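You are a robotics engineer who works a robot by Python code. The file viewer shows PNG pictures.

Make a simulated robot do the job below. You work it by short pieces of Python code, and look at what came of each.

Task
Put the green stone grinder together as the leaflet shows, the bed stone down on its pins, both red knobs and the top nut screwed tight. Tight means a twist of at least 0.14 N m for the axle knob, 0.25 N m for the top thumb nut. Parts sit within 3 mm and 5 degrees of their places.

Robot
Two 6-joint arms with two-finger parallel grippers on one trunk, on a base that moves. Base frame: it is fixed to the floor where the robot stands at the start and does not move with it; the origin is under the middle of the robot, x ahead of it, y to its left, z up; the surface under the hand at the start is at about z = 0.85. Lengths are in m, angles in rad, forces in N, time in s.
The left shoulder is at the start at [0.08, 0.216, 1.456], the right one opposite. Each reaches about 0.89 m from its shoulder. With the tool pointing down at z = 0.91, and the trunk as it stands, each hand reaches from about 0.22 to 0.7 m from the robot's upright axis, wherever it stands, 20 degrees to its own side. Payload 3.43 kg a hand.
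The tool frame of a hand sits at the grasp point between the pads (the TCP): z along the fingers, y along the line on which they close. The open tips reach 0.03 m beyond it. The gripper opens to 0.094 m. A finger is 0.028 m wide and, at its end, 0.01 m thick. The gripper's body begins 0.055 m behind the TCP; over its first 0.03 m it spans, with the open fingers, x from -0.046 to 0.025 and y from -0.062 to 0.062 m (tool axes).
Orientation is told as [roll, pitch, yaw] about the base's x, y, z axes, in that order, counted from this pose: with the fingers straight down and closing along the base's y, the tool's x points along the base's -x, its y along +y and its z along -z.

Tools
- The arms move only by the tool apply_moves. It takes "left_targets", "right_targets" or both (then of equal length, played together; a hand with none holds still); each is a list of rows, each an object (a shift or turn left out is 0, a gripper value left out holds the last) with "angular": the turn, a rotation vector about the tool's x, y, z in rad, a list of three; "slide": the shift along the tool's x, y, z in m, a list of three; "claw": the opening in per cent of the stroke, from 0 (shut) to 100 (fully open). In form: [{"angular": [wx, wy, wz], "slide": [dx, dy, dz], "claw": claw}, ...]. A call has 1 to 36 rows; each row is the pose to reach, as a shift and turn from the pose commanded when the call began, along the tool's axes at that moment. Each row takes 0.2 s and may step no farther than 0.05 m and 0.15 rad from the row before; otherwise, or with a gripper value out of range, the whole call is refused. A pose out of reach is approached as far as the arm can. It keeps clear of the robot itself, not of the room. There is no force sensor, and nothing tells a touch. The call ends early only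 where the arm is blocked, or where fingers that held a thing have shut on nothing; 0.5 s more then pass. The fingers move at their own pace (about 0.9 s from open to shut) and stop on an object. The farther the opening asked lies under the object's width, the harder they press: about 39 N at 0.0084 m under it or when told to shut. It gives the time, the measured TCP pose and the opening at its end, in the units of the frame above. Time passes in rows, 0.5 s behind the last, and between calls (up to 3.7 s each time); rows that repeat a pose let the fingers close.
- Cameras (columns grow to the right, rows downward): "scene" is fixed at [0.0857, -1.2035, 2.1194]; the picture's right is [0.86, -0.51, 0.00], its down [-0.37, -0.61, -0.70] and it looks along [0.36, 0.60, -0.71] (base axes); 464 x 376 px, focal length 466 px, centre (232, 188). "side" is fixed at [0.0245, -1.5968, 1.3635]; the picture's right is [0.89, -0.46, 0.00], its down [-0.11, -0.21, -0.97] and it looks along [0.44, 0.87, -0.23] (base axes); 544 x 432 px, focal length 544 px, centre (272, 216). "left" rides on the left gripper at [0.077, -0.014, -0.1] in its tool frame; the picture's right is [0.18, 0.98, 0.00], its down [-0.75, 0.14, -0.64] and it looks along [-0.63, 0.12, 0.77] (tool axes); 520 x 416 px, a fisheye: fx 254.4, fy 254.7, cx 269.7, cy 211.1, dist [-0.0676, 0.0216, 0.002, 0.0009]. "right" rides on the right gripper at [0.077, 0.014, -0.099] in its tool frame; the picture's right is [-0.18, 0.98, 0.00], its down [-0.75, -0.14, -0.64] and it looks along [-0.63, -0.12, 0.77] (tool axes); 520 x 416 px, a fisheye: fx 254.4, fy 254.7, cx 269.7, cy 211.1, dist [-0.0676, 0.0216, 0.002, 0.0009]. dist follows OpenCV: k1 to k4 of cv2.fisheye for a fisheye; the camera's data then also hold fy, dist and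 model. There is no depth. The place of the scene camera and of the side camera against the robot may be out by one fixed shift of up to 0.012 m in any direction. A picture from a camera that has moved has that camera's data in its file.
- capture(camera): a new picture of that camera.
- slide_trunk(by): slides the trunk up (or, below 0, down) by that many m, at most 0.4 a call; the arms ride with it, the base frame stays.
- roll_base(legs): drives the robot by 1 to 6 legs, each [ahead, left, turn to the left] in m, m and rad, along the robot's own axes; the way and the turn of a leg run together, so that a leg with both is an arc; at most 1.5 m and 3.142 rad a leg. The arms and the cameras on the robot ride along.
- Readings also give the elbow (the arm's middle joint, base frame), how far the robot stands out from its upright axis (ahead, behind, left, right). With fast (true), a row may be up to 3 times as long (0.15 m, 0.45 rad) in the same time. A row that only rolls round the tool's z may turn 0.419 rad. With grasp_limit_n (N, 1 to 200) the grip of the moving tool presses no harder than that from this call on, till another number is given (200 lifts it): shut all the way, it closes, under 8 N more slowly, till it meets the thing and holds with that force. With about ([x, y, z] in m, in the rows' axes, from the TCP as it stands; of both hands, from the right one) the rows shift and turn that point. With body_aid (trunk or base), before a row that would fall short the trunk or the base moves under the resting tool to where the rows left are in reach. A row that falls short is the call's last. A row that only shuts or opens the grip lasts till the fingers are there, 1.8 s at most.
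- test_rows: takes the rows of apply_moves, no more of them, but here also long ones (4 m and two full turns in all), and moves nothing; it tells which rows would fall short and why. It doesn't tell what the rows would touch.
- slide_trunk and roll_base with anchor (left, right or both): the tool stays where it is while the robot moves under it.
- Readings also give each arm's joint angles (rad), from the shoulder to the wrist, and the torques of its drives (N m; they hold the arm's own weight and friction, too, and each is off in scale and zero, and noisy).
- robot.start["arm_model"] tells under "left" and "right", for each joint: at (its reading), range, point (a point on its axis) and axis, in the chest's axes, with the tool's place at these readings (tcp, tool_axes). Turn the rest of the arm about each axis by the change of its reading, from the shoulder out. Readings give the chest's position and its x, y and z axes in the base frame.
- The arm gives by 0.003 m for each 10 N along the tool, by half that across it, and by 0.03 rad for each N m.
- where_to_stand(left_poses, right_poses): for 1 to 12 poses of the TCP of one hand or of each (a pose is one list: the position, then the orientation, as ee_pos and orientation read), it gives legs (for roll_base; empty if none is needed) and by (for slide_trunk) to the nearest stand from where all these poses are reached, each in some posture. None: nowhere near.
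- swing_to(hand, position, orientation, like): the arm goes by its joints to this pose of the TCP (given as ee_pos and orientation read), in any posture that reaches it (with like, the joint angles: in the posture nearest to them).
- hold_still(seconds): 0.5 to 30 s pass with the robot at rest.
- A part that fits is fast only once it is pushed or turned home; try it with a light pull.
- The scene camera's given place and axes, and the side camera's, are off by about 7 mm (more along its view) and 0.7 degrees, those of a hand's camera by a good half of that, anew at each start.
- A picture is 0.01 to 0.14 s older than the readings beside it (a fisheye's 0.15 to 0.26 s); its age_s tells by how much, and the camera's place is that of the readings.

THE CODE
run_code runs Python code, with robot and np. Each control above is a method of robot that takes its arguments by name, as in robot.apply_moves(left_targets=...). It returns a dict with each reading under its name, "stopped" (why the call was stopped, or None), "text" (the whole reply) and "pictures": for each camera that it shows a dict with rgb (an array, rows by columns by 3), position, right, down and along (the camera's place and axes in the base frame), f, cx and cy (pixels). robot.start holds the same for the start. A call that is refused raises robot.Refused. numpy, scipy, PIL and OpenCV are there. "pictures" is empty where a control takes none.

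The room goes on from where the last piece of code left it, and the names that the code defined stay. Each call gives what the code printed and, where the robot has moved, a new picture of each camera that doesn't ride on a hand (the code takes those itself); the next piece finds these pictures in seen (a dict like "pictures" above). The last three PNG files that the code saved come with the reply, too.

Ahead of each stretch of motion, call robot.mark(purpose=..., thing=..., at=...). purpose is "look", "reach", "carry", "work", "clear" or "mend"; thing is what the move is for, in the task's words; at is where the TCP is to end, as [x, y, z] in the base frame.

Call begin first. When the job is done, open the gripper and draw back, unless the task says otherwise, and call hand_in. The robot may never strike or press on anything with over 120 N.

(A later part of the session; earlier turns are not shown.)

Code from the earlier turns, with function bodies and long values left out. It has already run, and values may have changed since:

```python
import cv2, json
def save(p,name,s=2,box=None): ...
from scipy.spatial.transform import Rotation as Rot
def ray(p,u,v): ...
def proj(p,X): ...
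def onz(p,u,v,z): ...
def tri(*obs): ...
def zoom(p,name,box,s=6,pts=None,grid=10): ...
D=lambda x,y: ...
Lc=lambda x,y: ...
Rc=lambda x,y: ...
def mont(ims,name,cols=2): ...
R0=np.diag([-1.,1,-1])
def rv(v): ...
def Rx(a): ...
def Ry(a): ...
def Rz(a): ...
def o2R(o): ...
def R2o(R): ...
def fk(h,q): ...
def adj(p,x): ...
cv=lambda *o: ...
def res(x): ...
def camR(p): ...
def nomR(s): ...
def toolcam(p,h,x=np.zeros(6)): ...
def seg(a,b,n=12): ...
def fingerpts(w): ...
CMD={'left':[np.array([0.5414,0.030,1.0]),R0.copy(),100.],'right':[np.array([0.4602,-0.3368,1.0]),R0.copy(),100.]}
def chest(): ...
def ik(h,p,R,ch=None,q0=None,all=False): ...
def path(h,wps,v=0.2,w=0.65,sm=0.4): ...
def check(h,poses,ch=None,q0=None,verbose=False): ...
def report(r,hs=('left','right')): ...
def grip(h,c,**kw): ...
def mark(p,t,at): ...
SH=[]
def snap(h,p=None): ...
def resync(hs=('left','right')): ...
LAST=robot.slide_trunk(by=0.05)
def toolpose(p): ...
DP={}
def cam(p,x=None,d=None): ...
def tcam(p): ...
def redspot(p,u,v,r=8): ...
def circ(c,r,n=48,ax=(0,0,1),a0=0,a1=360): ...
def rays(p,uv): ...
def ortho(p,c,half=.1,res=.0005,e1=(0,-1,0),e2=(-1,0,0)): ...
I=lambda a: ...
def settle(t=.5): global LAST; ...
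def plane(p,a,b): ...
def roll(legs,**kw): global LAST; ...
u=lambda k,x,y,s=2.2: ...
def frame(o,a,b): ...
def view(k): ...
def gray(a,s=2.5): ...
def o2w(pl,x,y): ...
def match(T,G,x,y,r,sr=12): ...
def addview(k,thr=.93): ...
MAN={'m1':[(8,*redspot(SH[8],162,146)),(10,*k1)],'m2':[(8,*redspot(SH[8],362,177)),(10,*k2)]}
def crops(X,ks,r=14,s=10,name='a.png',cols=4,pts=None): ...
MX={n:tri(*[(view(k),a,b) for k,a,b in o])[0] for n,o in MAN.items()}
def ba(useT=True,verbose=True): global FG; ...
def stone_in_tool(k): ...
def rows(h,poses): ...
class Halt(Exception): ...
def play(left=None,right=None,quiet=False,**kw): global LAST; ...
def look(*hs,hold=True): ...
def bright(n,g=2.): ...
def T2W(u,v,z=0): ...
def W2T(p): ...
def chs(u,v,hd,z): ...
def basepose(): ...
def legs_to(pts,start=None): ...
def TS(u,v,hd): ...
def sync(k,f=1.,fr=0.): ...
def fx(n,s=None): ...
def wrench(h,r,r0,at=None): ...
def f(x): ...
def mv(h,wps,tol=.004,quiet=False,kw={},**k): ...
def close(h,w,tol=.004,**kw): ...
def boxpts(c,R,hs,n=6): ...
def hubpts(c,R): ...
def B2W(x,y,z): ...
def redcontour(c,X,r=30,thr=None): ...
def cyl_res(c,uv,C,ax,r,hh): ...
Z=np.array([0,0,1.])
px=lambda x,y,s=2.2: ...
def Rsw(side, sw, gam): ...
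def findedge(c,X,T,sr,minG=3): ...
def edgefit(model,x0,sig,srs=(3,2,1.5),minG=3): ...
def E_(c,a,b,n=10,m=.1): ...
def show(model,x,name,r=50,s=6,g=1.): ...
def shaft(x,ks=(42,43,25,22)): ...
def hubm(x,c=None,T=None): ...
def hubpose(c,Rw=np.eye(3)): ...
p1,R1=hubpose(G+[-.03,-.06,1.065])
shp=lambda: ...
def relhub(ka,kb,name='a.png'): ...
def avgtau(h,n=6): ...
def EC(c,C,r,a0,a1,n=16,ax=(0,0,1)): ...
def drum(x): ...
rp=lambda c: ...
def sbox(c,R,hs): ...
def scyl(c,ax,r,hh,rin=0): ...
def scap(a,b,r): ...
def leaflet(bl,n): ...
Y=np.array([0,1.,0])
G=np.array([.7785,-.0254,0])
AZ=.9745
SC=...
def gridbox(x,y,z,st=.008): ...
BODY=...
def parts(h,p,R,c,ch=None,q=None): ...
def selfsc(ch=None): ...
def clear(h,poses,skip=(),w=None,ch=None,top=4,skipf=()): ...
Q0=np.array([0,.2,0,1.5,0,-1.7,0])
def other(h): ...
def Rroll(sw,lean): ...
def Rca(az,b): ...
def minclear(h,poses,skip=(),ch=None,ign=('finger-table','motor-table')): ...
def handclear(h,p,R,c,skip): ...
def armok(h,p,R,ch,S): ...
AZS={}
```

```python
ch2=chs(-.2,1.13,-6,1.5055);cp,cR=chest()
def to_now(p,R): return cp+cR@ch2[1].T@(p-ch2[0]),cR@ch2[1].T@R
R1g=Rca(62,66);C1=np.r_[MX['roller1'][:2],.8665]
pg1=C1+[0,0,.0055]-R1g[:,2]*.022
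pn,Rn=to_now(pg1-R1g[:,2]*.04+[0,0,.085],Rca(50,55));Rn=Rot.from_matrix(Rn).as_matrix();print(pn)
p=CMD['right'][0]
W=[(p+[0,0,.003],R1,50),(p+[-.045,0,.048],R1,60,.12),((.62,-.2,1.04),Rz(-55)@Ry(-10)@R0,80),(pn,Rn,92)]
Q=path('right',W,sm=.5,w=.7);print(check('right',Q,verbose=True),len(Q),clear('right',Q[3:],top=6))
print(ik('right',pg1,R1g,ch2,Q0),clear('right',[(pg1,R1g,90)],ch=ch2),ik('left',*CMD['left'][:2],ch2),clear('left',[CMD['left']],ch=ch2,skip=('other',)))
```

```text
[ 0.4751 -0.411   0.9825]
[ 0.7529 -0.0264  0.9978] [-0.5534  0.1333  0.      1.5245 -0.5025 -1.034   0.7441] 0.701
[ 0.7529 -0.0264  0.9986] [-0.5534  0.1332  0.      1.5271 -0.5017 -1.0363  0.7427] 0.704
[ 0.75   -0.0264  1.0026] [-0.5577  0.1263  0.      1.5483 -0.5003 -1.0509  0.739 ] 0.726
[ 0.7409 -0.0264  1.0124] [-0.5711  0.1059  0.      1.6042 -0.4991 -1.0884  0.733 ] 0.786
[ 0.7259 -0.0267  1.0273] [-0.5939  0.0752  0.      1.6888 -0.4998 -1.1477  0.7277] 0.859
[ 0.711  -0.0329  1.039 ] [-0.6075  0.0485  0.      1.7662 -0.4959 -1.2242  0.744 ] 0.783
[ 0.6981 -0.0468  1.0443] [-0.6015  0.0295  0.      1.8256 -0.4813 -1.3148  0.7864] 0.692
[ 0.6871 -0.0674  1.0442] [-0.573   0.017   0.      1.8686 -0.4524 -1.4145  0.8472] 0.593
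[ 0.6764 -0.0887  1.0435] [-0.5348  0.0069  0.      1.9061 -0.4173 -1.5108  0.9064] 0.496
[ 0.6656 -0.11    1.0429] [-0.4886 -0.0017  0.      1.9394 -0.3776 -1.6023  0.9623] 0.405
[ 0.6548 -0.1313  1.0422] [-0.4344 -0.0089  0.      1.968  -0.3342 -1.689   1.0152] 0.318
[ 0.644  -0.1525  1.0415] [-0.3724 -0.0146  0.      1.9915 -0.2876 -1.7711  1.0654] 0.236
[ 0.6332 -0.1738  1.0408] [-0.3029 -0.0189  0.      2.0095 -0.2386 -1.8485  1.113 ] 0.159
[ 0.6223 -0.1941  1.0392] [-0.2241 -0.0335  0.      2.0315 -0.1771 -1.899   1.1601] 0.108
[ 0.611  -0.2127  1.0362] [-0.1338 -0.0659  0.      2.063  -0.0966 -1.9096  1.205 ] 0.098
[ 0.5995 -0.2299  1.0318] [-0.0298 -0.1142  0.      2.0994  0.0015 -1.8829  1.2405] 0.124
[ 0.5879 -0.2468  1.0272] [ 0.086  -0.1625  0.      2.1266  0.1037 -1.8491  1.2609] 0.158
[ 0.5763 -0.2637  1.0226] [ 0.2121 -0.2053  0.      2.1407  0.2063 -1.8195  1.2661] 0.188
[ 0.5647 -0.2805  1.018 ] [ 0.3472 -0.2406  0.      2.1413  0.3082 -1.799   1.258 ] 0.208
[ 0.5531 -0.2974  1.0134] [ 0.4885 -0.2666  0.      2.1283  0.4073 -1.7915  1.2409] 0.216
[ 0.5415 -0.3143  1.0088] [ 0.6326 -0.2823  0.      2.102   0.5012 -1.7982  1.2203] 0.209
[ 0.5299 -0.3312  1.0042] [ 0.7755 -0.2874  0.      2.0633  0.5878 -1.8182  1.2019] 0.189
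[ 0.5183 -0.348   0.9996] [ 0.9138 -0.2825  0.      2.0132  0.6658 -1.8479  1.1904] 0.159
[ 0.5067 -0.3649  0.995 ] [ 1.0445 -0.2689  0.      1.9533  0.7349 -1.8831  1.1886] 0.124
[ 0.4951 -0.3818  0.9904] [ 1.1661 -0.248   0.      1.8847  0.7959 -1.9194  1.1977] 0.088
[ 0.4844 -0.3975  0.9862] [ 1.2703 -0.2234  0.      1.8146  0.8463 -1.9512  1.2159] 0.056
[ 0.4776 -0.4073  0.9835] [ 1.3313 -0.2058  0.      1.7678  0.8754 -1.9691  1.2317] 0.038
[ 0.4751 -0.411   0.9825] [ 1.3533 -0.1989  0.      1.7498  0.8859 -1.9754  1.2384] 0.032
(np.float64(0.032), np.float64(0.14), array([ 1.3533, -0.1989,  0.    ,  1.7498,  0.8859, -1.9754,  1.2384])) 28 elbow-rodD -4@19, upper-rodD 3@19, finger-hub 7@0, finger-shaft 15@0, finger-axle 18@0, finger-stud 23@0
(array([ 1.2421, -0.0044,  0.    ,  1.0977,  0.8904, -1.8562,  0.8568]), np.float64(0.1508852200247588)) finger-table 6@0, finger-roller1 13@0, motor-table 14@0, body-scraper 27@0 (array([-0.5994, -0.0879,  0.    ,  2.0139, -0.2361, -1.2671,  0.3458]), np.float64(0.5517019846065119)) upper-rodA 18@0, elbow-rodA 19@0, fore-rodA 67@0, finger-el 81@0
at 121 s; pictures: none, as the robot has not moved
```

```python
W=[(p+[0,0,.003],R1,50),(p+[-.045,0,.048],R1,60,.12),((.63,-.30,1.025),Rz(-72)@Ry(0)@R0,85)]
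Q=path('right',W,sm=.5,w=.7);print(check('right',Q),len(Q),clear('right',Q[3:],top=6))
mark('clear','hub with the two axles',W[-1][0])
play(right=[(p+[0,0,.002],R1,50)],quiet=True)
mv('right',W[1:],sm=.5,w=.7)
ka=look('left',hold=False)
mark('reach','roller stone',pg1)
def roll(legs,anchor=None):
    global LAST
    old=LAST;cp0,cR0=chest()
    r=robot.roll_base(legs=legs,**({'anchor':anchor} if anchor else {}))
    odd=[l for l in r['text'].split('\n') if not l.startswith(('clock','left_','right_','left joints allow','right joints allow','trunk travel','robot x','stands out','chest '))]
    print(r.get('stopped'),odd);settle()
    cp1,cR1=chest();Rd=rv([0,0,LAST['robot x, y, heading'][2]-old['robot x, y, heading'][2]])
    for h in CMD:
        if h!=anchor: CMD[h][0]=cp1+Rd@(CMD[h][0]-cp0);CMD[h][1]=Rd@CMD[h][1]
    report(LAST);print('table frame',W2T(cp1))
lg=legs_to([TS(-.2,1.125,-6)]);print(lg);roll(lg,anchor='left')
ka,kb=look('left','right',hold=False);save(SH[ka],'a.png',2);save(SH[kb],'b.png',2)
```

```text
(np.float64(0.049), np.float64(0.1), array([ 0.1768,  0.022 ,  0.    ,  1.9355, -0.0003, -1.9577,  1.1485])) 18 finger-hub 7@0, finger-shaft 14@0, finger-axle 18@0, finger-stud 22@0, finger-stone 36@0, finger-plate 53@0
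right pos [ 0.6276 -0.2978  1.0246] err mm [-2.4  2.2 -0.4] rot err [ 0.003 -0.    -0.001] open 0.0791 
   q [0.173, 0.017, 0.0, 1.941, 0.003, -1.958, 1.155] tau [1.81, 9.24, -0.34, 4.94, 0.02, -0.1, 0.13]
t 125.7 chest [0.185, -0.052, 1.5058] base [0.1866, -0.0534, 0.073]
snap 50 left cam-implied tcp - read [-0.5  0.1  0.7] - cmd [-0.5 -1.4  0.7] [ 0.0002 -0.0002 -0.0023]
 view 50 n 84 tcp [0.5746 0.1465 1.0609] -cmd mm [-0.6 -1.5  0.7] rot [ 0.0015 -0.0007  0.002 ]
[[-0.06, 0.1325, 0.0659]]
None []
left pos [0.5736 0.1466 1.06  ] err mm [-1.6 -1.3 -0.2] rot err [-0.001 -0.     0.005] open 0.0272 
   q [-0.588, -0.094, 0.0, 2.021, -0.237, -1.267, 0.346] tau [0.21, 7.88, -0.65, 10.08, -0.51, 0.59, -0.19]
right pos [ 0.5699 -0.145   1.0244] err mm [-1.4  3.  -0.1] rot err [0.001 0.001 0.005] open 0.0791 
   q [0.173, 0.017, 0.0, 1.941, 0.002, -1.958, 1.155] tau [0.74, 8.92, -0.27, 4.65, 0.05, -0.19, 0.12]
t 129.6 chest [0.112, 0.0724, 1.5053] base [0.1121, 0.0698, 0.134]
table frame [-0.2016  1.1245  1.5053]
snap 51 left cam-implied tcp - read [-0.2 -1.2  1.7] - cmd [-1.8 -2.5  1.4] [ 0.0009 -0.0042  0.0005]
snap 52 right cam-implied tcp - read [ 2.3  2.2 -0.1] - cmd [ 0.9  5.2 -0.2] [ 0.0002 -0.0021  0.0001]
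 view 51 n 63 tcp [0.5744 0.1452 1.0605] -cmd mm [-0.8 -2.7  0.3] rot [ 0.001  -0.0022  0.0062]
 view 52 n 0 tcp [ 0.571  -0.1439  1.0243] -cmd mm [-0.3  4.1 -0.2] rot [0.0006 0.0003 0.0047]
at 130 s; pictures: scene, side, a.png, b.png
```

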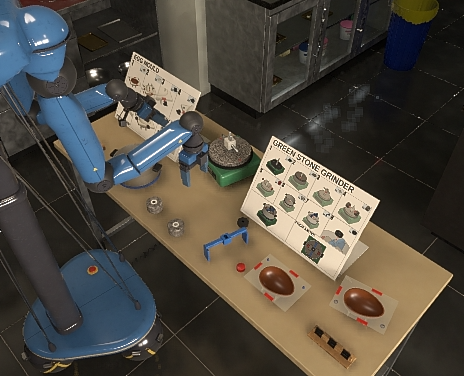

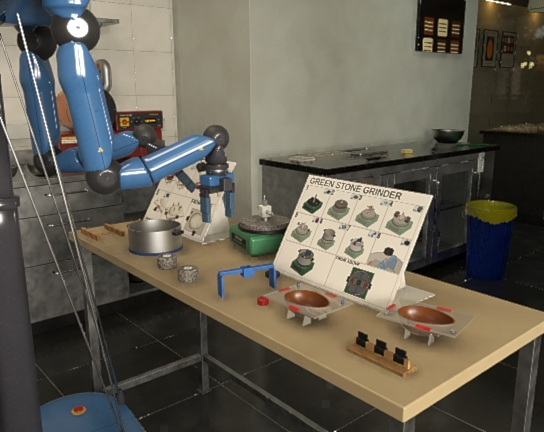

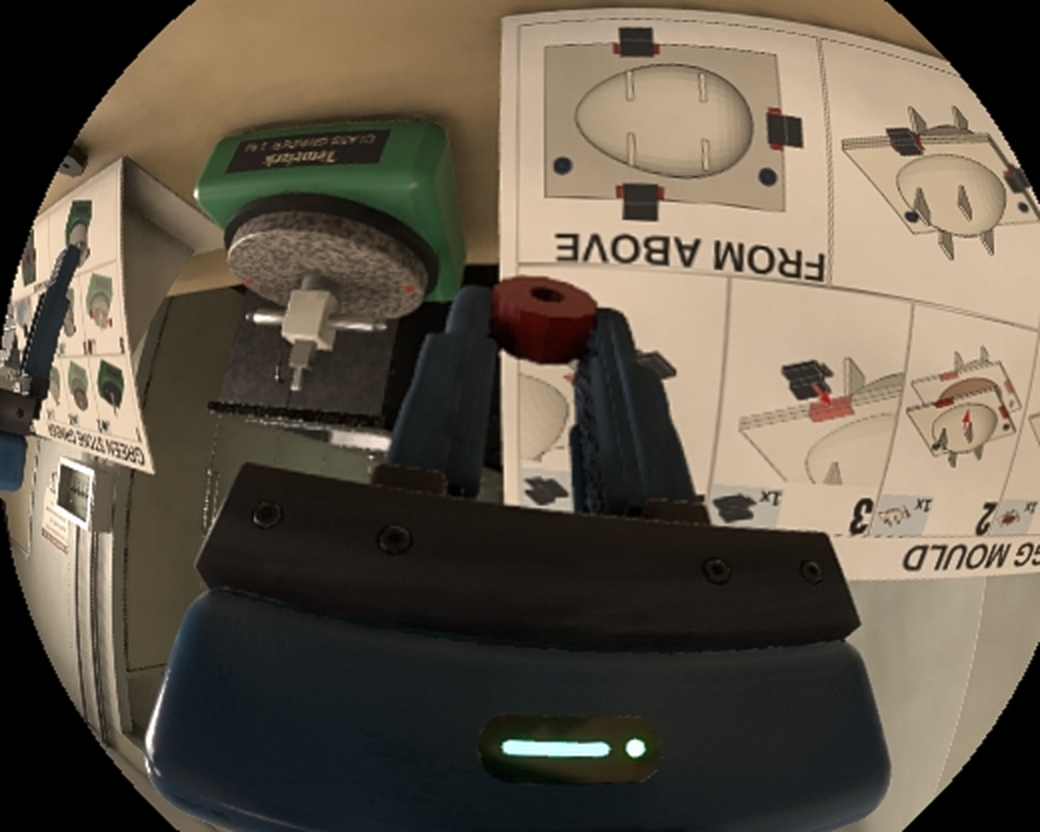

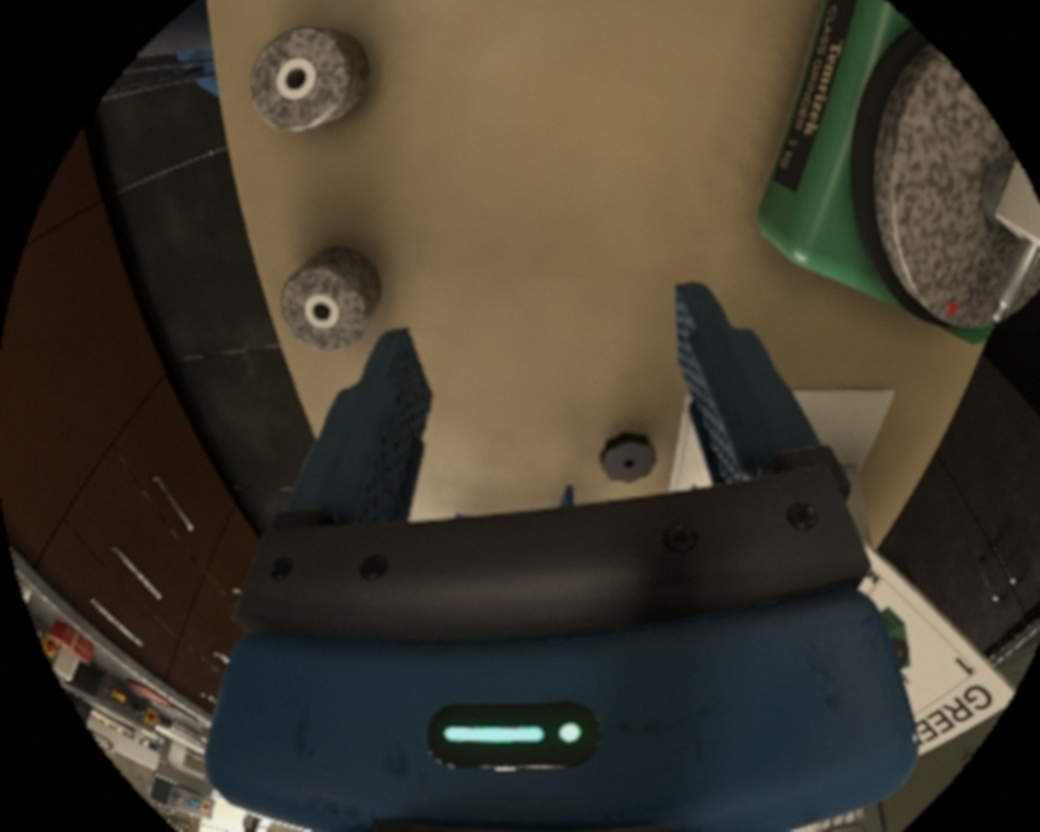

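```python
sync(51,.8);sync(52,.7);other('right')
def ringctr(c,X,r=16):
    q=proj(c,X)
    for it in range(3):
        u_,v_=int(round(q[0])),int(round(q[1]));y0=max(v_-r,0);a=c['rgb'][y0:v_+r+1,u_-r:u_+r+1].astype(np.float32).mean(2);a=cv2.resize(a,None,fx=4,fy=4,interpolation=cv2.INTER_CUBIC)
        lo=a[int((q[1]-y0)*4)-10:int((q[1]-y0)*4)+14,r*4-10:r*4+14].min();m=(a>(np.percentile(a,97)+lo)/2).astype(np.uint8)
        n,lab,st,cen=cv2.connectedComponentsWithStats(1-m);cen=(cen+.5)/4-.5+[u_-r,y0]
        ok=[i for i in range(1,n) if st[i,4]>60 and st[i,0]>0 and st[i,1]>0 and st[i,0]+st[i,2]<a.shape[1]];q=cen[min(ok,key=lambda i:np.linalg.norm(cen[i]-q))]
    return q
for n in('roller1','roller2'):
    q=ringctr(cam(52),MX[n]);print(q,proj(cam(52),MX[n]));MAN[n].append((52,*q))
MAN['nut'].append((52,314.3,231.3));ba(verbose=False);print(MX['roller1'],MX['roller2'],DP[52])
C1=np.r_[MX['roller1'][:2],.8665];pg1=C1+[0,0,.0055]-R1g[:,2]*.0205
W=[((.46,-.25,.985),Rca(75,48),92),(pg1-R1g[:,2]*.045+[0,0,.012],R1g,92)]
Q=path('right',W,sm=.5,w=.7);print(check('right',Q),len(Q),clear('right',Q,top=6))
mv('right',W,sm=.5,w=.7);kb=look('right');save(SH[kb],'a.png',2)
q=ringctr(cam(kb),MX['roller1'],22);print(q,proj(cam(kb),MX['roller1']),onz(cam(kb),*q,.8835))
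```

```text
[160.3402 155.3762] [160.259  155.2116]
[147.5167  39.051 ] [146.8573  39.4998]
[ 0.4533 -0.2098  0.8838] [ 0.4327 -0.0748  0.8839] [-0.0003 -0.     -0.0001  0.0001  0.0002 -0.0003]
(np.float64(-0.051), np.float64(0.16), array([ 1.3295, -0.0004,  0.    ,  1.2018,  0.8644, -1.989 ,  0.8891])) 13 body-scraper 25@11, finger-roller1 28@11, finger-scraper 30@11, finger-table 36@12, motor-scraper 42@10, motor-table 44@12
Traceback (most recent call last):
  File "code65", line 17, in <module>
    mv('right',W,sm=.5,w=.7);kb=look('right');save(SH[kb],'a.png',2)
    ~~^^^^^^^^^^^^^^^^^^^^^^
  File "code40", line 5, in mv
    r=play(**{h:Q},quiet=quiet,**kw)
  File "code26", line 14, in play
    if 'every row is in reach' not in t: raise Halt(t)
                                         ^^^^^^^^^^^^^
Halt: right hand would fall short: row 7, 8, 9, 10 (row 7: joint 5 at its end (1 is at the shoulder); short by 0.007 m and 0.035 rad; another posture of the arm reaches the last pose; with body_aid the robot looks for a place from which the rows are in reach)
at 130 s; pictures: scene, side
```

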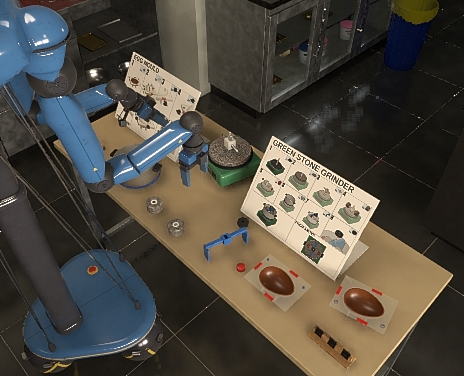

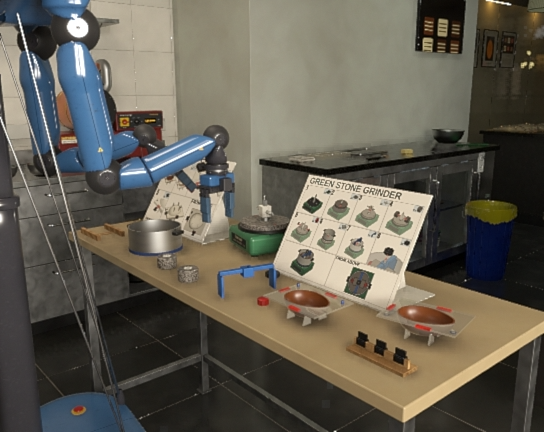

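```python
def fka(h,q,ch=None):
    cp,cR=ch or chest();s=1 if h=='left' else -1
    R1_=rv([0,0,s*q[0]])@rv([0,-q[1],0]);R2_=R1_@rv([0,-q[3],0])
    w=np.array([.0797,s*.2156,.0002])+R1_@[.037,0,-.3624]+R2_@[-.037,0,-.3176]
    R=R2_@rv([0,0,s*q[4]])@rv([0,-q[5],0])@rv([0,0,s*q[6]])@R0
    return cp+cR@(w+.205*R[:,2]),Rot.from_matrix(cR@R).as_matrix()
def J(h,a,b,n=6,q0=None):
    qa=ik(h,a[0],a[1],None,q0)[0];qb=min([s for s in ik(h,b[0],b[1],all=True)],key=lambda s:(np.sign(s[0][5])!=np.sign(qa[5]))*9+np.abs(s[0]-qa).sum())[0]
    return [(*fka(h,qa+(qb-qa)*f),a[2]+(b[2]-a[2])*f) for f in np.linspace(0,1,n+1)[1:-1]]+[tuple(b)]
R1g=Rca(60,66);pg1=C1+[0,0,.0055]-R1g[:,2]*.0205
W=J('right',CMD['right'],(pg1-R1g[:,2]*.04+[0,0,.012],R1g,92))
Q=path('right',W,sm=.5,w=.7);print(check('right',Q),len(Q),clear('right',Q,top=6))
```

```text
(np.float64(0.041), np.float64(0.11), array([ 1.3357, -0.0248,  0.    ,  1.2218,  0.8808, -1.9656,  0.9042])) 14 finger-roller1 9@8, body-scraper 17@10, motor-scraper 19@9, finger-scraper 29@11, finger-table 33@10, motor-table 42@13
at 130 s; pictures: none, as the robot has not moved
```

```python
W=[(w[0]+[0,0,d],w[1],w[2]) for w,d in zip(W,(.004,.008,.011,.011,.007,0))]
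Q=path('right',W,sm=.5,w=.7);print(check('right',Q),len(Q),clear('right',Q,top=6))
mv('right',W,sm=.5,w=.7);kb=look('right');save(SH[kb],'a.png',2)
q=ringctr(cam(kb),MX['roller1'],22);print(q,proj(cam(kb),MX['roller1']),onz(cam(kb),*q,.8835))
```

```text
(np.float64(0.018), np.float64(0.11), array([ 1.3357, -0.0248,  0.    ,  1.2218,  0.8808, -1.9656,  0.9042])) 14 finger-roller1 17@8, body-scraper 20@10, motor-scraper 23@9, finger-scraper 30@11, finger-table 34@13, motor-table 42@13
right pos [ 0.4242 -0.255   0.9073] err mm [-1.5  2.7 -1.3] rot err [0.001 0.001 0.004] open 0.0855 
   q [1.332, -0.03, 0.0, 1.225, 0.88, -1.965, 0.902] tau [1.58, 7.29, -0.54, 3.45, 0.78, -0.77, 0.18]
t 133.5 chest [0.1121, 0.0721, 1.5053] base [0.1121, 0.0699, 0.134]
snap 53 right cam-implied tcp - read [1.7 0.1 1.1] - cmd [ 0.3  2.3 -0.4] [-0.0019  0.0011  0.0018]
 view 53 n 0 tcp [ 0.4251 -0.2555  0.9076] -cmd mm [-0.6  2.2 -1. ] rot [-0.0001  0.0019  0.0049]
[276.1088 149.2175] [274.7905 149.525 ] [ 0.4543 -0.21    0.8835]
at 134 s; pictures: scene, side, a.png
```

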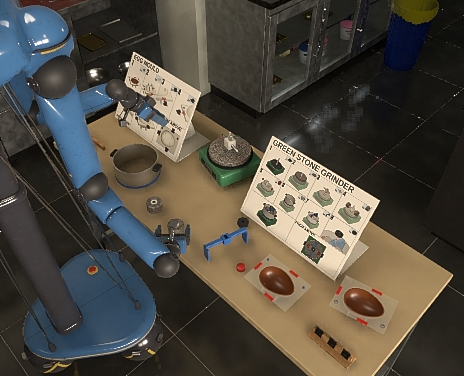

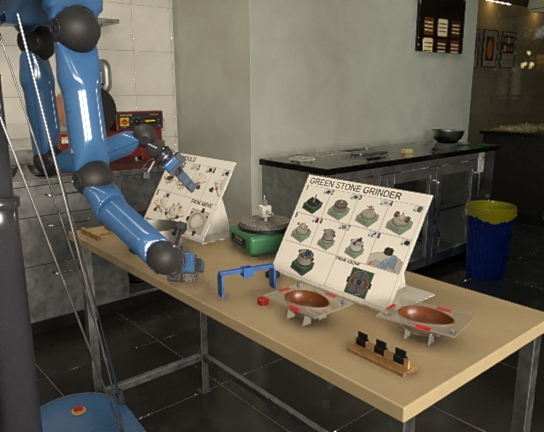

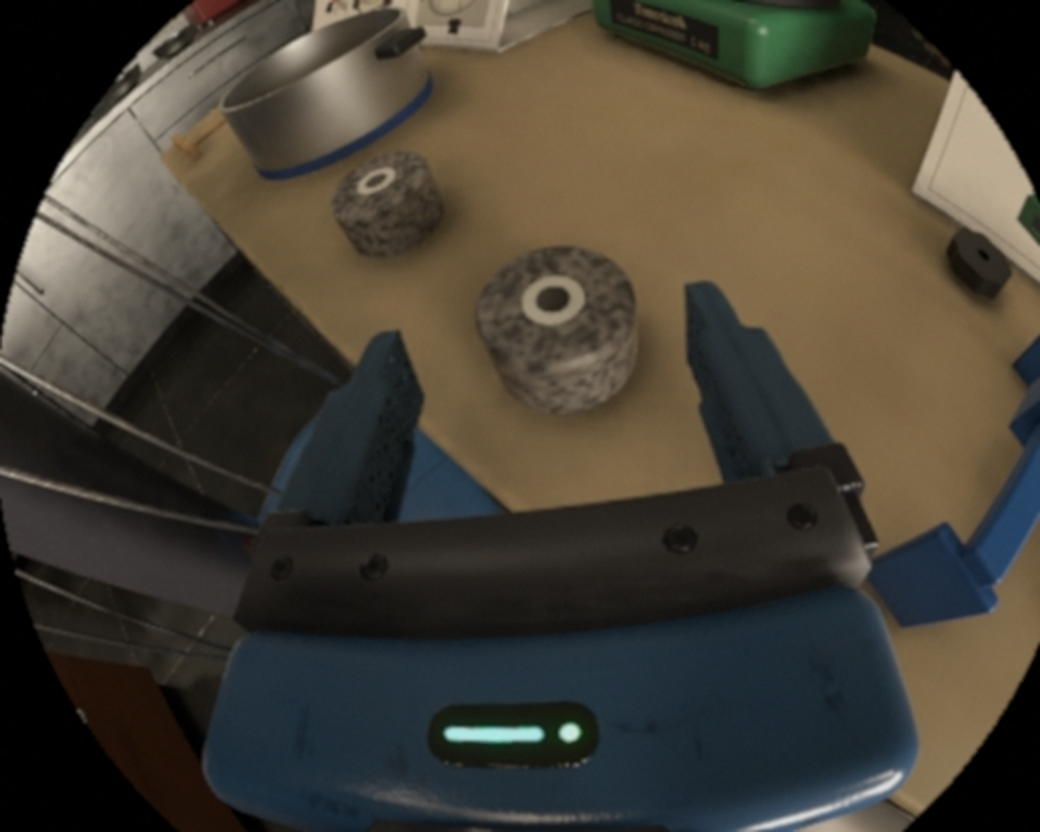

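```python
sync(53,.8,.5)
def pick_roller(n,C,Rg):
    global RIT,KR
    pg=np.r_[C[:2],.872]-Rg[:,2]*.0205
    mv('right',[(pg-Rg[:,2]*.015,Rg,88),(pg,Rg,84,.05)],v=.08,sm=.4,tol=.003)
    k=snap('right')['id'];q=ringctr(cam(k),np.r_[C[:2],.8835],26);X=onz(cam(k),*q,.8835);print('roller now',X)
    if np.linalg.norm(X[:2]-C[:2])>.003: raise Halt('roller moved')
    close('right',.057)
    k=snap('right')['id'];q=ringctr(cam(k),X,26);X=onz(cam(k),*q,.8835);t,R=cam(k)['T'];RIT=(R.T@(X-t),R.T@Z);KR=(k,q);print(X,RIT,q)
    SC.pop(n)
pick_roller('roller1',np.array([.454,-.21]),R1g)
def Ralign(axis_tool,axis_world,Rnom):
    a=Rnom@axis_tool;v=np.cross(a,axis_world);return rv(v/np.linalg.norm(v)*np.arcsin(np.linalg.norm(v)))@Rnom
def rollerpose(side,y,dx=0,dz=0,sw=-5):
    R=Ralign(RIT[1],-side*Y,Rsw(side,sw,-24));return G+[dx,side*y,AZ+dz]-R@RIT[0],R
p=CMD['right'][0];pa,Ra=rollerpose(1,.068,-.06,.075);pb,_=rollerpose(1,.070,0,.035);pc,_=rollerpose(1,.068,0,.004)
a=(p+[.012,.015,.05],Rca(58,60),0)
W=[a]+J('right',a,(pa,Ra,0))+[(pb,Ra,0,.12),(pc,Ra,0,.06)]
Q=path('right',W,sm=.5,w=.7);print(check('right',Q),len(Q),clear('right',Q[2:],w=.058,top=6))
def held(Q,c,ax,r,hh,skip=()):
    Xs=np.vstack([circ(c+ax*s*hh,rr,24,ax) for s in(-1,0,1) for rr in(r,r*.6)]);res={}
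    for i,ps in enumerate(Q):
        for sn,f in SC.items():
            if sn in skip: continue
            d=f(ps[0]+Xs@ps[1].T).min()
            if d<res.get(sn,(9,))[0]: res[sn]=(d,i)
    return ', '.join('%s %.0f@%d'%(k,v[0]*1e3,v[1]) for k,v in sorted(res.items(),key=lambda kv:kv[1][0])[:5])
print(held(Q[2:],RIT[0]-RIT[1]*.0167,RIT[1],.029,.0167))
```

```text
right pos [ 0.4443 -0.2261  0.8799] err mm [-0.3  0.1 -0.4] rot err [ 0.002 -0.001 -0.002] open 0.0792 
   q [1.232, -0.035, 0.0, 1.129, 0.918, -1.827, 0.883] tau [1.46, 6.82, -0.77, 3.04, 0.95, -0.92, 0.11]
t 136.0 chest [0.1121, 0.0722, 1.5053] base [0.1121, 0.0699, 0.134]
snap 54 right cam-implied tcp - read [ 1.5 -0.   0.2] - cmd [ 1.1  0.1 -0.3] [-0.0028  0.0023 -0.    ]
roller now [ 0.4545 -0.2107  0.8835]
right pos [ 0.4444 -0.2261  0.8801] err mm [-0.2  0.1 -0.2] rot err [ 0.    -0.002 -0.001] open 0.0569 
   q [1.232, -0.035, 0.0, 1.129, 0.918, -1.827, 0.881] tau [1.53, 5.89, -0.94, 3.44, 0.84, -0.6, 0.14]
t 137.3 chest [0.112, 0.0723, 1.5053] base [0.1121, 0.0699, 0.134]
snap 55 right cam-implied tcp - read [ 1.5 -0.   0.1] - cmd [ 1.2  0.1 -0.1] [-0.0022  0.0015  0.    ]
[ 0.4544 -0.2104  0.8835] (array([0.0105, 0.0001, 0.0153]), array([ 0.9135,  0.0015, -0.4069])) [269.2661 168.4745]
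(np.float64(0.172), np.float64(0.14), array([-0.0359,  0.5877,  0.    ,  0.9698,  0.4036, -1.4111, -1.4557])) 36 finger-stone 16@33, finger-axle 24@32, body-stud 25@33, finger-hub 29@22, body-shaft 30@33, finger-stud 32@23
stone 5@33, axle 7@31, plate 22@33, base 29@17, hub 36@22
at 137 s; pictures: scene, side
```

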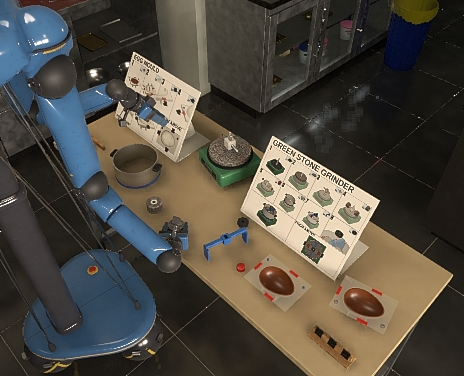

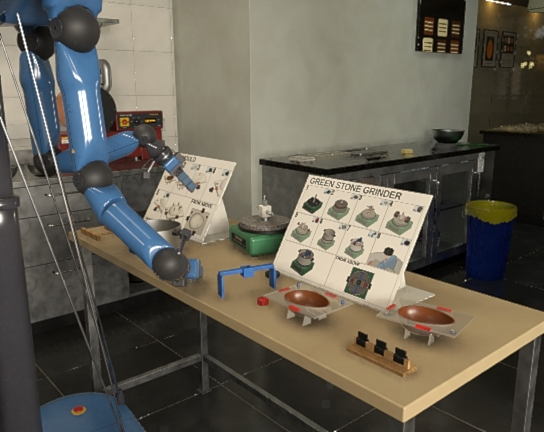

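```python
mark('carry','roller stone',rollerpose(1,.016)[0])
W[-1]=(rollerpose(1,.067,0,.002)[0],Ra,0,.06)
mv('right',W,sm=.5,w=.7);ka,kb=look('left','right')
def showroller(side,ka,kb):
    t,R=cam(kb)['T'];F=t+R@RIT[0];ax=R@RIT[1];print('face',F-G,'axis',ax)
    try: print('ring px',ringctr(cam(kb),F,26),KR[1])
    except Exception as e: print('ring?')
    A=G+[0,0,AZ];pts=np.vstack([circ(F,.0058,12,ax),circ(F,.029,36,ax),circ(F-ax*.033,.029,36,ax),circ(A+side*Y*.062,.0035,10,Y),circ(A+side*Y*.051,.0053,12,Y),circ(A+side*Y*.0155,.0053,12,Y)])
    mont(crops(A+side*Y*.055,[ka],r=40,s=10,name=None,pts=pts)+crops(A+side*Y*.05,[kb],r=80,s=5,name=None,pts=pts),'a.png');bright('a.png',1.4);save(SH[kb],'b.png',2)
showroller(1,ka,kb)
```

```text
Traceback (most recent call last):
  File "code69", line 4, in <module>
    mv('right',W,sm=.5,w=.7);ka,kb=look('left','right')
    ~~^^^^^^^^^^^^^^^^^^^^^^
  File "code40", line 5, in mv
    r=play(**{h:Q},quiet=quiet,**kw)
  File "code26", line 14, in play
    if 'every row is in reach' not in t: raise Halt(t)
                                         ^^^^^^^^^^^^^
Halt: right hand would fall short: row 26, 27, 28, 29, 30, 31, 32, 33, 34, 35, 36 (row 26: joint 6 at its end (1 is at the shoulder); short by 0.009 m and 2.147 rad; another posture of the arm reaches the last pose; with body_aid the robot looks for a place from which the rows are in reach)
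at 137 s; pictures: scene, side
```

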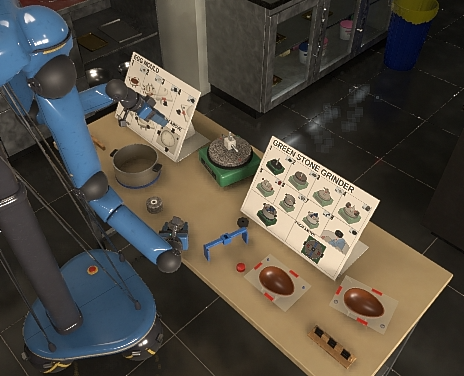

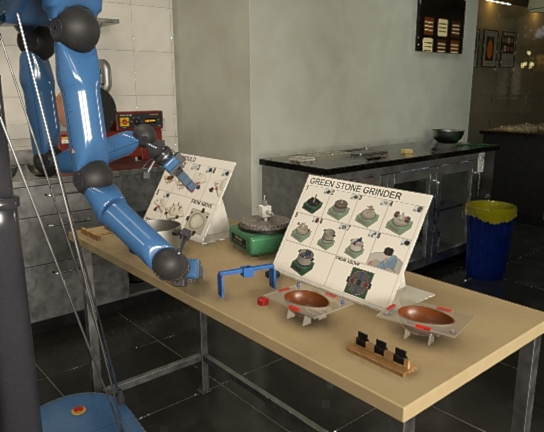

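```python
def rows(h,poses):
    p0,Rr,_=CMD[h];out=[];prev=np.zeros(3)
    for p,R,c in poses:
        w=Rot.from_matrix(Rr.T@R).as_rotvec();n=np.linalg.norm(w)
        if n>1: w=min((w,w*(1-2*np.pi/n)),key=lambda v:np.linalg.norm(v-prev))
        prev=w;out.append(dict(slide=[float(x) for x in Rr.T@(p-p0)],angular=[float(x) for x in w],claw=float(np.clip(c,0,100))))
    return out
Q=path('right',W,sm=.5,w=.7);A_=np.array([r['angular'] for r in rows('right',Q)]);print(np.linalg.norm(A_,axis=1).round(2),np.linalg.norm(np.diff(A_,axis=0),axis=1).max())
mv('right',W,sm=.5,w=.7);ka,kb=look('left','right')
def showroller(side,ka,kb):
    t,R=cam(kb)['T'];F=t+R@RIT[0];ax=R@RIT[1];print('face',F-G,'axis',ax)
    try: print('ring px',ringctr(cam(kb),F,26),KR[1])
    except Exception as e: print('ring?')
    A=G+[0,0,AZ];pts=np.vstack([circ(F,.0058,12,ax),circ(F,.029,36,ax),circ(F-ax*.033,.029,36,ax),circ(A+side*Y*.062,.0035,10,Y),circ(A+side*Y*.051,.0053,12,Y),circ(A+side*Y*.0155,.0053,12,Y)])
    mont(crops(A+side*Y*.055,[ka],r=40,s=10,name=None,pts=pts)+crops(A+side*Y*.05,[kb],r=80,s=5,name=None,pts=pts),'a.png');bright('a.png',1.4);save(SH[kb],'b.png',2)
showroller(1,ka,kb)
```

```text
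[0.02 0.06 0.12 0.22 0.34 0.48 0.61 0.75 0.88 1.02 1.15 1.29 1.43 1.56 1.7  1.83 1.97 2.1  2.24 2.37 2.51 2.64 2.78 2.91 3.05 3.18 3.31 3.44 3.53
 3.57 3.57 3.57 3.57 3.57 3.57 3.57] 0.14729848807037227
right pos [0.7796 0.045  0.9958] err mm [2.6 0.1 1.1] rot err [ 0.004 -0.    -0.002] open 0.0569 
   q [-0.033, 0.593, 0.0, 0.956, 0.407, -1.403, -1.459] tau [1.04, 20.06, -0.84, 6.29, 0.71, -0.05, 0.19]
t 145.0 chest [0.1115, 0.0729, 1.5057] base [0.1121, 0.0699, 0.134]
snap 56 left cam-implied tcp - read [-0.3 -1.2  1.6] - cmd [-0.8 -0.4  0.9] [ 0.001  -0.0037  0.0005]
snap 57 right cam-implied tcp - read [ 1.1 -0.2  1. ] - cmd [ 2.7 -1.4  1.3] [ 0.002  -0.0007  0.0025]
 view 56 n 81 tcp [0.5744 0.1458 1.0604] -cmd mm [-0.1  0.1 -0.1] rot [ 0.0005 -0.002   0.0062]
 view 57 n 0 tcp [0.7792 0.0436 0.9954] -cmd mm [ 2.2 -1.3  0.7] rot [ 0.0036  0.0011 -0.0032]
face [0.0021 0.0657 0.9772] axis [-0.0032 -1.     -0.0036]
ring?
at 145 s; pictures: scene, side, a.png, b.png
```

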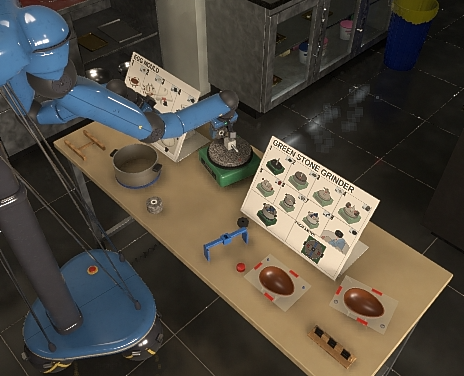

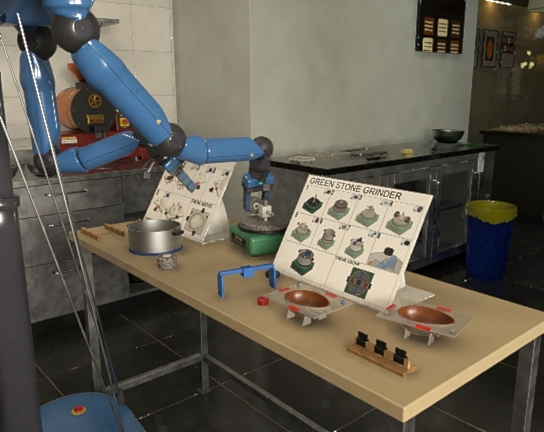

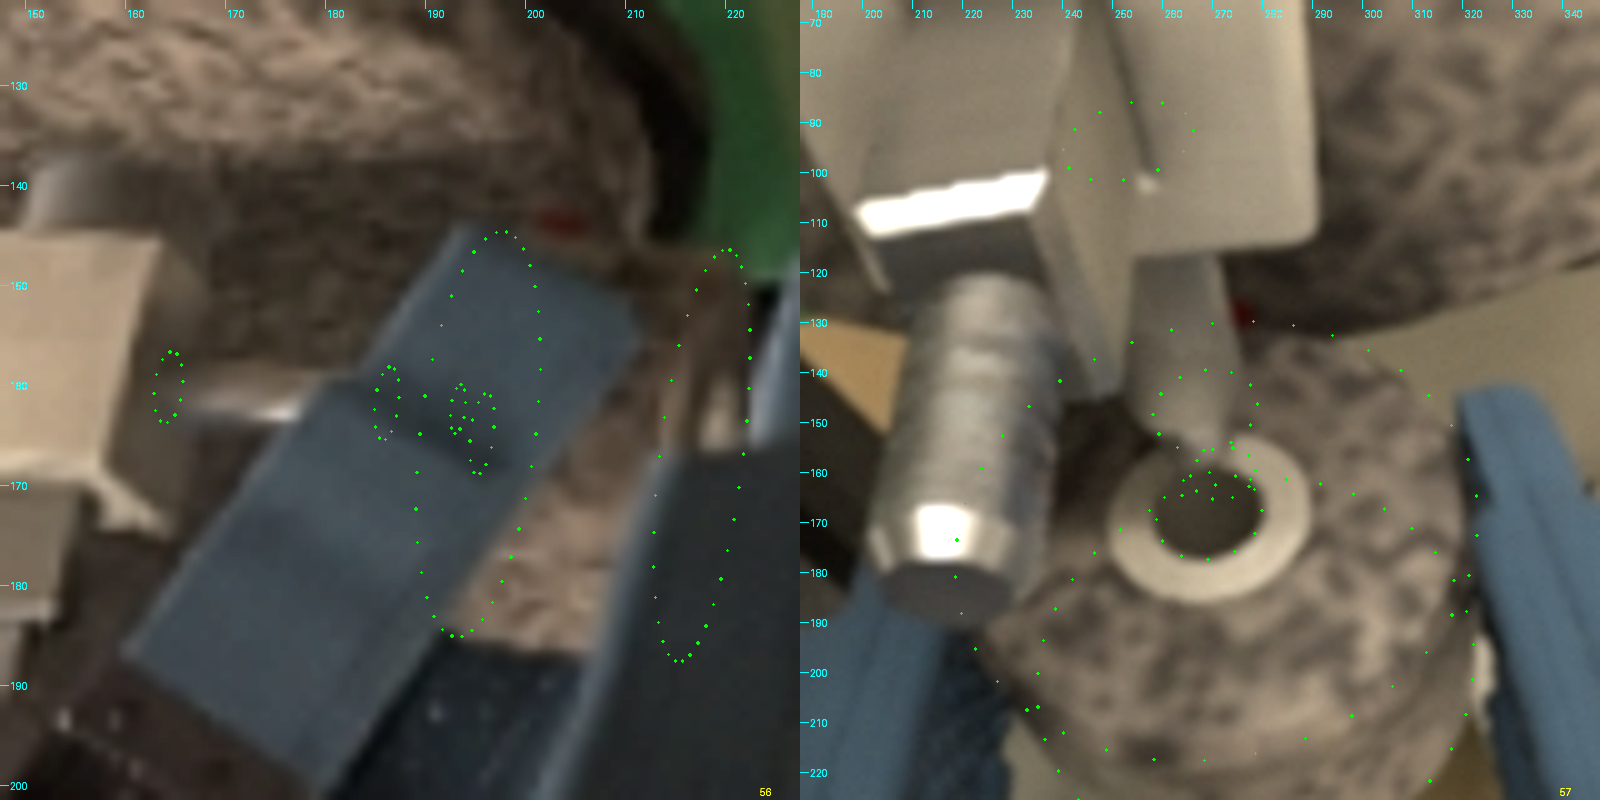

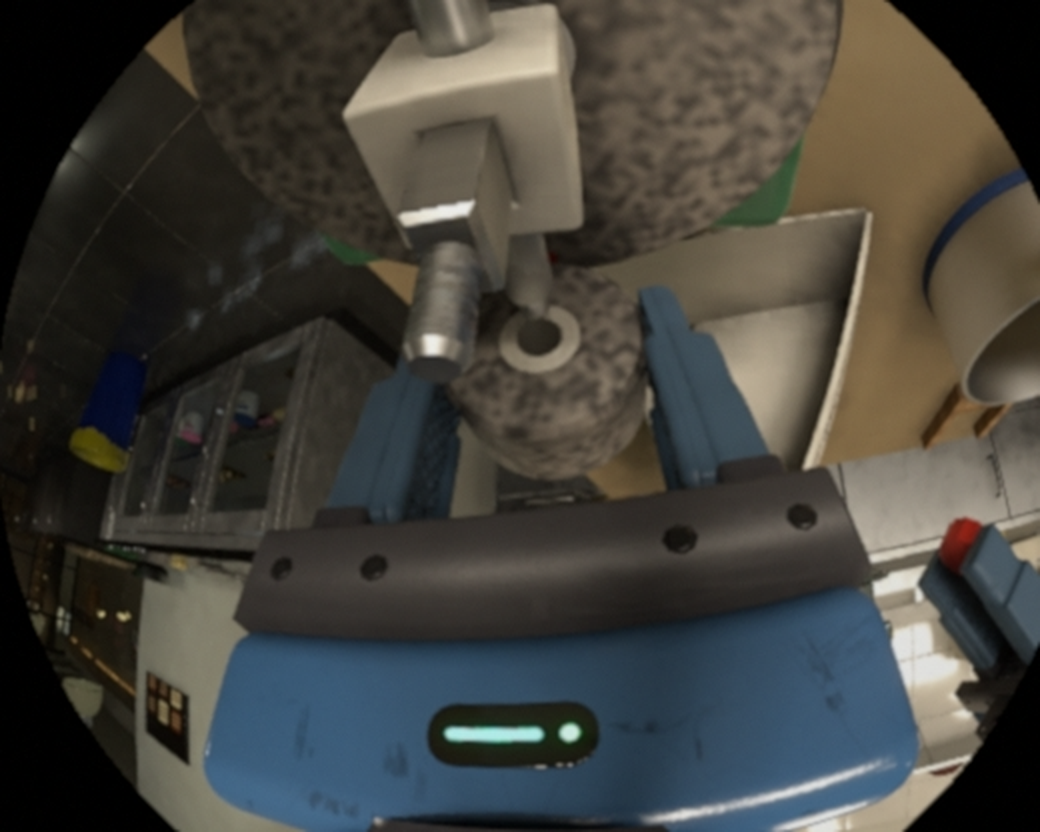

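```python
def sil(c,a,b,r,q,n=8):
    a=np.array(a);b=np.array(b);ax=(b-a)/np.linalg.norm(b-a);v=a-c['position'];v-=ax*(v@ax);d=np.linalg.norm(v);v/=d;nn=np.cross(ax,v)
    o=r*(q*nn*np.sqrt(1-(r/d)**2)-v*r/d);return E_(c,a+o,b+o,n,0)
def fithub(k,side,y0=.036,y1=.049,name='a.png',near=True):
    c=cam(k)
    def m(x):
        o=G+[x[0],x[1],AZ+x[2]];R=rv([x[3],0,x[4]]);h=x[5];Pt=lambda a,b,z:o+R@[a,b*side,z];zt=.0177
        M=[E_(c,Pt(-h,-h,zt),Pt(-h,h,zt)),E_(c,Pt(h,-h,zt),Pt(h,0,zt),6),E_(c,Pt(-h*side,h,zt),Pt(-.008*side,h,zt),5)]
        M+=[sil(c,Pt(0,y0,0),Pt(0,y1,0),x[6],q) for q in(-1,1)]
        if near: M+=[sil(c,Pt(0,-.018,0),Pt(0,-.023,0),x[6],q,4) for q in(-1,1)]
        return M
    r=edgefit(m,[.001,0,-.0005,0,0,.0153,.0053],[.002,.0008,.001,.01,.02,.0002,.0003],srs=(5,3,1.5));print(r);show(m,r[0],name,100,4,1.4);x=r[0]
    return G+[x[0],x[1],AZ+x[2]],rv([x[3],0,x[4]])@Y
Hc_,Ha_=fithub(57,1)
def facept(k,q=None):
    c=cam(k);t,R=c['T'];F=t+R@RIT[0];ax=R@RIT[1]
    def m(x): return [EC(c,F+R@[x[0]*.407,x[1],x[0]*.9135],x[2],-120,120,24,ax*np.sign(ax[1]))]
    return c,F,ax
c,F,ax=facept(57)
def m(x): return [EC(c,F+[x[0],0,x[1]],x[2],-200,20,24,Y),EC(c,F+[x[0],0,x[1]],x[3],-200,20,24,Y)]
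r=edgefit(m,[0,0,.006,.0108],[.002]*4,srs=(2.5,1.5));print(r);show(m,r[0],'b.png',40,10,1.4)
F=F+[r[0][0],0,r[0][1]];print('hub',Hc_,Ha_,'face',F,'axle at shoulder - face',Hc_+Ha_*.051-F)
```

```text
(array([ 0.0005, -0.0027, -0.0004, -0.0016, -0.0107,  0.016 ,  0.0056]), array([0.0002, 0.0006, 0.0008, 0.0095, 0.0026, 0.0002, 0.0001]), 0.59, [6, 6, 4, 3, 8, 4, 3])
(array([ 0.    , -0.0003,  0.0061,  0.0112]), array([0.0001, 0.0001, 0.0001, 0.0001]), 0.11, [24, 24])
hub [ 0.779  -0.0281  0.9741] [ 0.0107  0.9999 -0.0016] face [0.7807 0.0403 0.977 ] axle at shoulder - face [-0.0012 -0.0174 -0.0029]
at 145 s; pictures: a.png, b.png
```

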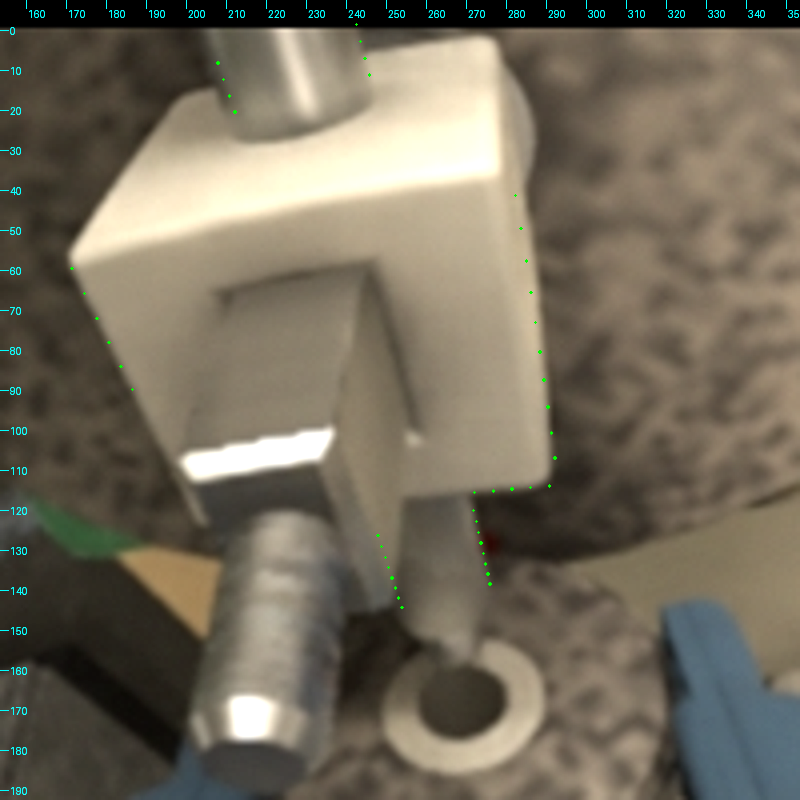

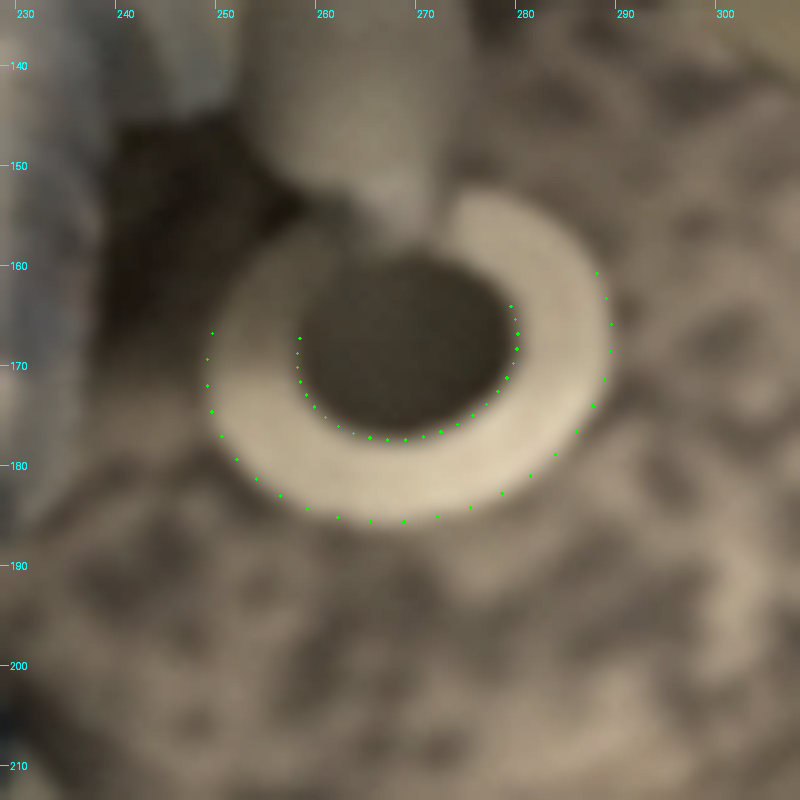

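```python
RIT=(RIT[0]+cam(57)['T'][1].T@[0,0,-.0003],RIT[1])
p=CMD['right'][0]+[-.0006,0,-.003];Rr_=rv([-.003,0,.002])@Ra;r0=dict(LAST)
mv('right',[(p+[0,-.001,0],Rr_,0,.01),(p+[0,-.0105,0],Rr_,0,.015)],sm=.4);kb=look('right')
print(wrench('right',LAST,r0,p+[0,0,-.02]))
c,F,ax=facept(kb);print(F-G)
crops(F,[kb],r=45,s=10,name='a.png',cols=1,pts=np.vstack([circ(F,.006,12,Y),circ(F-Y*.005,.0055,16,Y),circ(F-Y*.015,.0055,16,Y)]));bright('a.png',1.6)
```

```text
right pos [0.7779 0.0335 0.9931] err mm [ 1.5 -0.9  1.4] rot err [0.007 0.002 0.006] open 0.0569 
   q [-0.014, 0.586, 0.0, 0.962, 0.41, -1.414, -1.487] tau [2.2, 20.05, -1.13, 6.28, 0.7, -0.04, 0.18]
t 147.0 chest [0.1114, 0.0728, 1.5057] base [0.1121, 0.0699, 0.134]
snap 58 right cam-implied tcp - read [-0.5  0.6 -0.4] - cmd [ 1.  -0.6  1. ] [ 0.0032  0.0006 -0.0016]
 view 58 n 0 tcp [0.7776 0.0336 0.9928] -cmd mm [ 1.2 -0.8  1.1] rot [0.0063 0.0017 0.0047]
(array([-7.8645, -0.8592,  2.6729]), array([-0.0926, -1.6622, -0.7467]))
[0.0006 0.0557 0.9743]
at 148 s; pictures: scene, side, a.png
```

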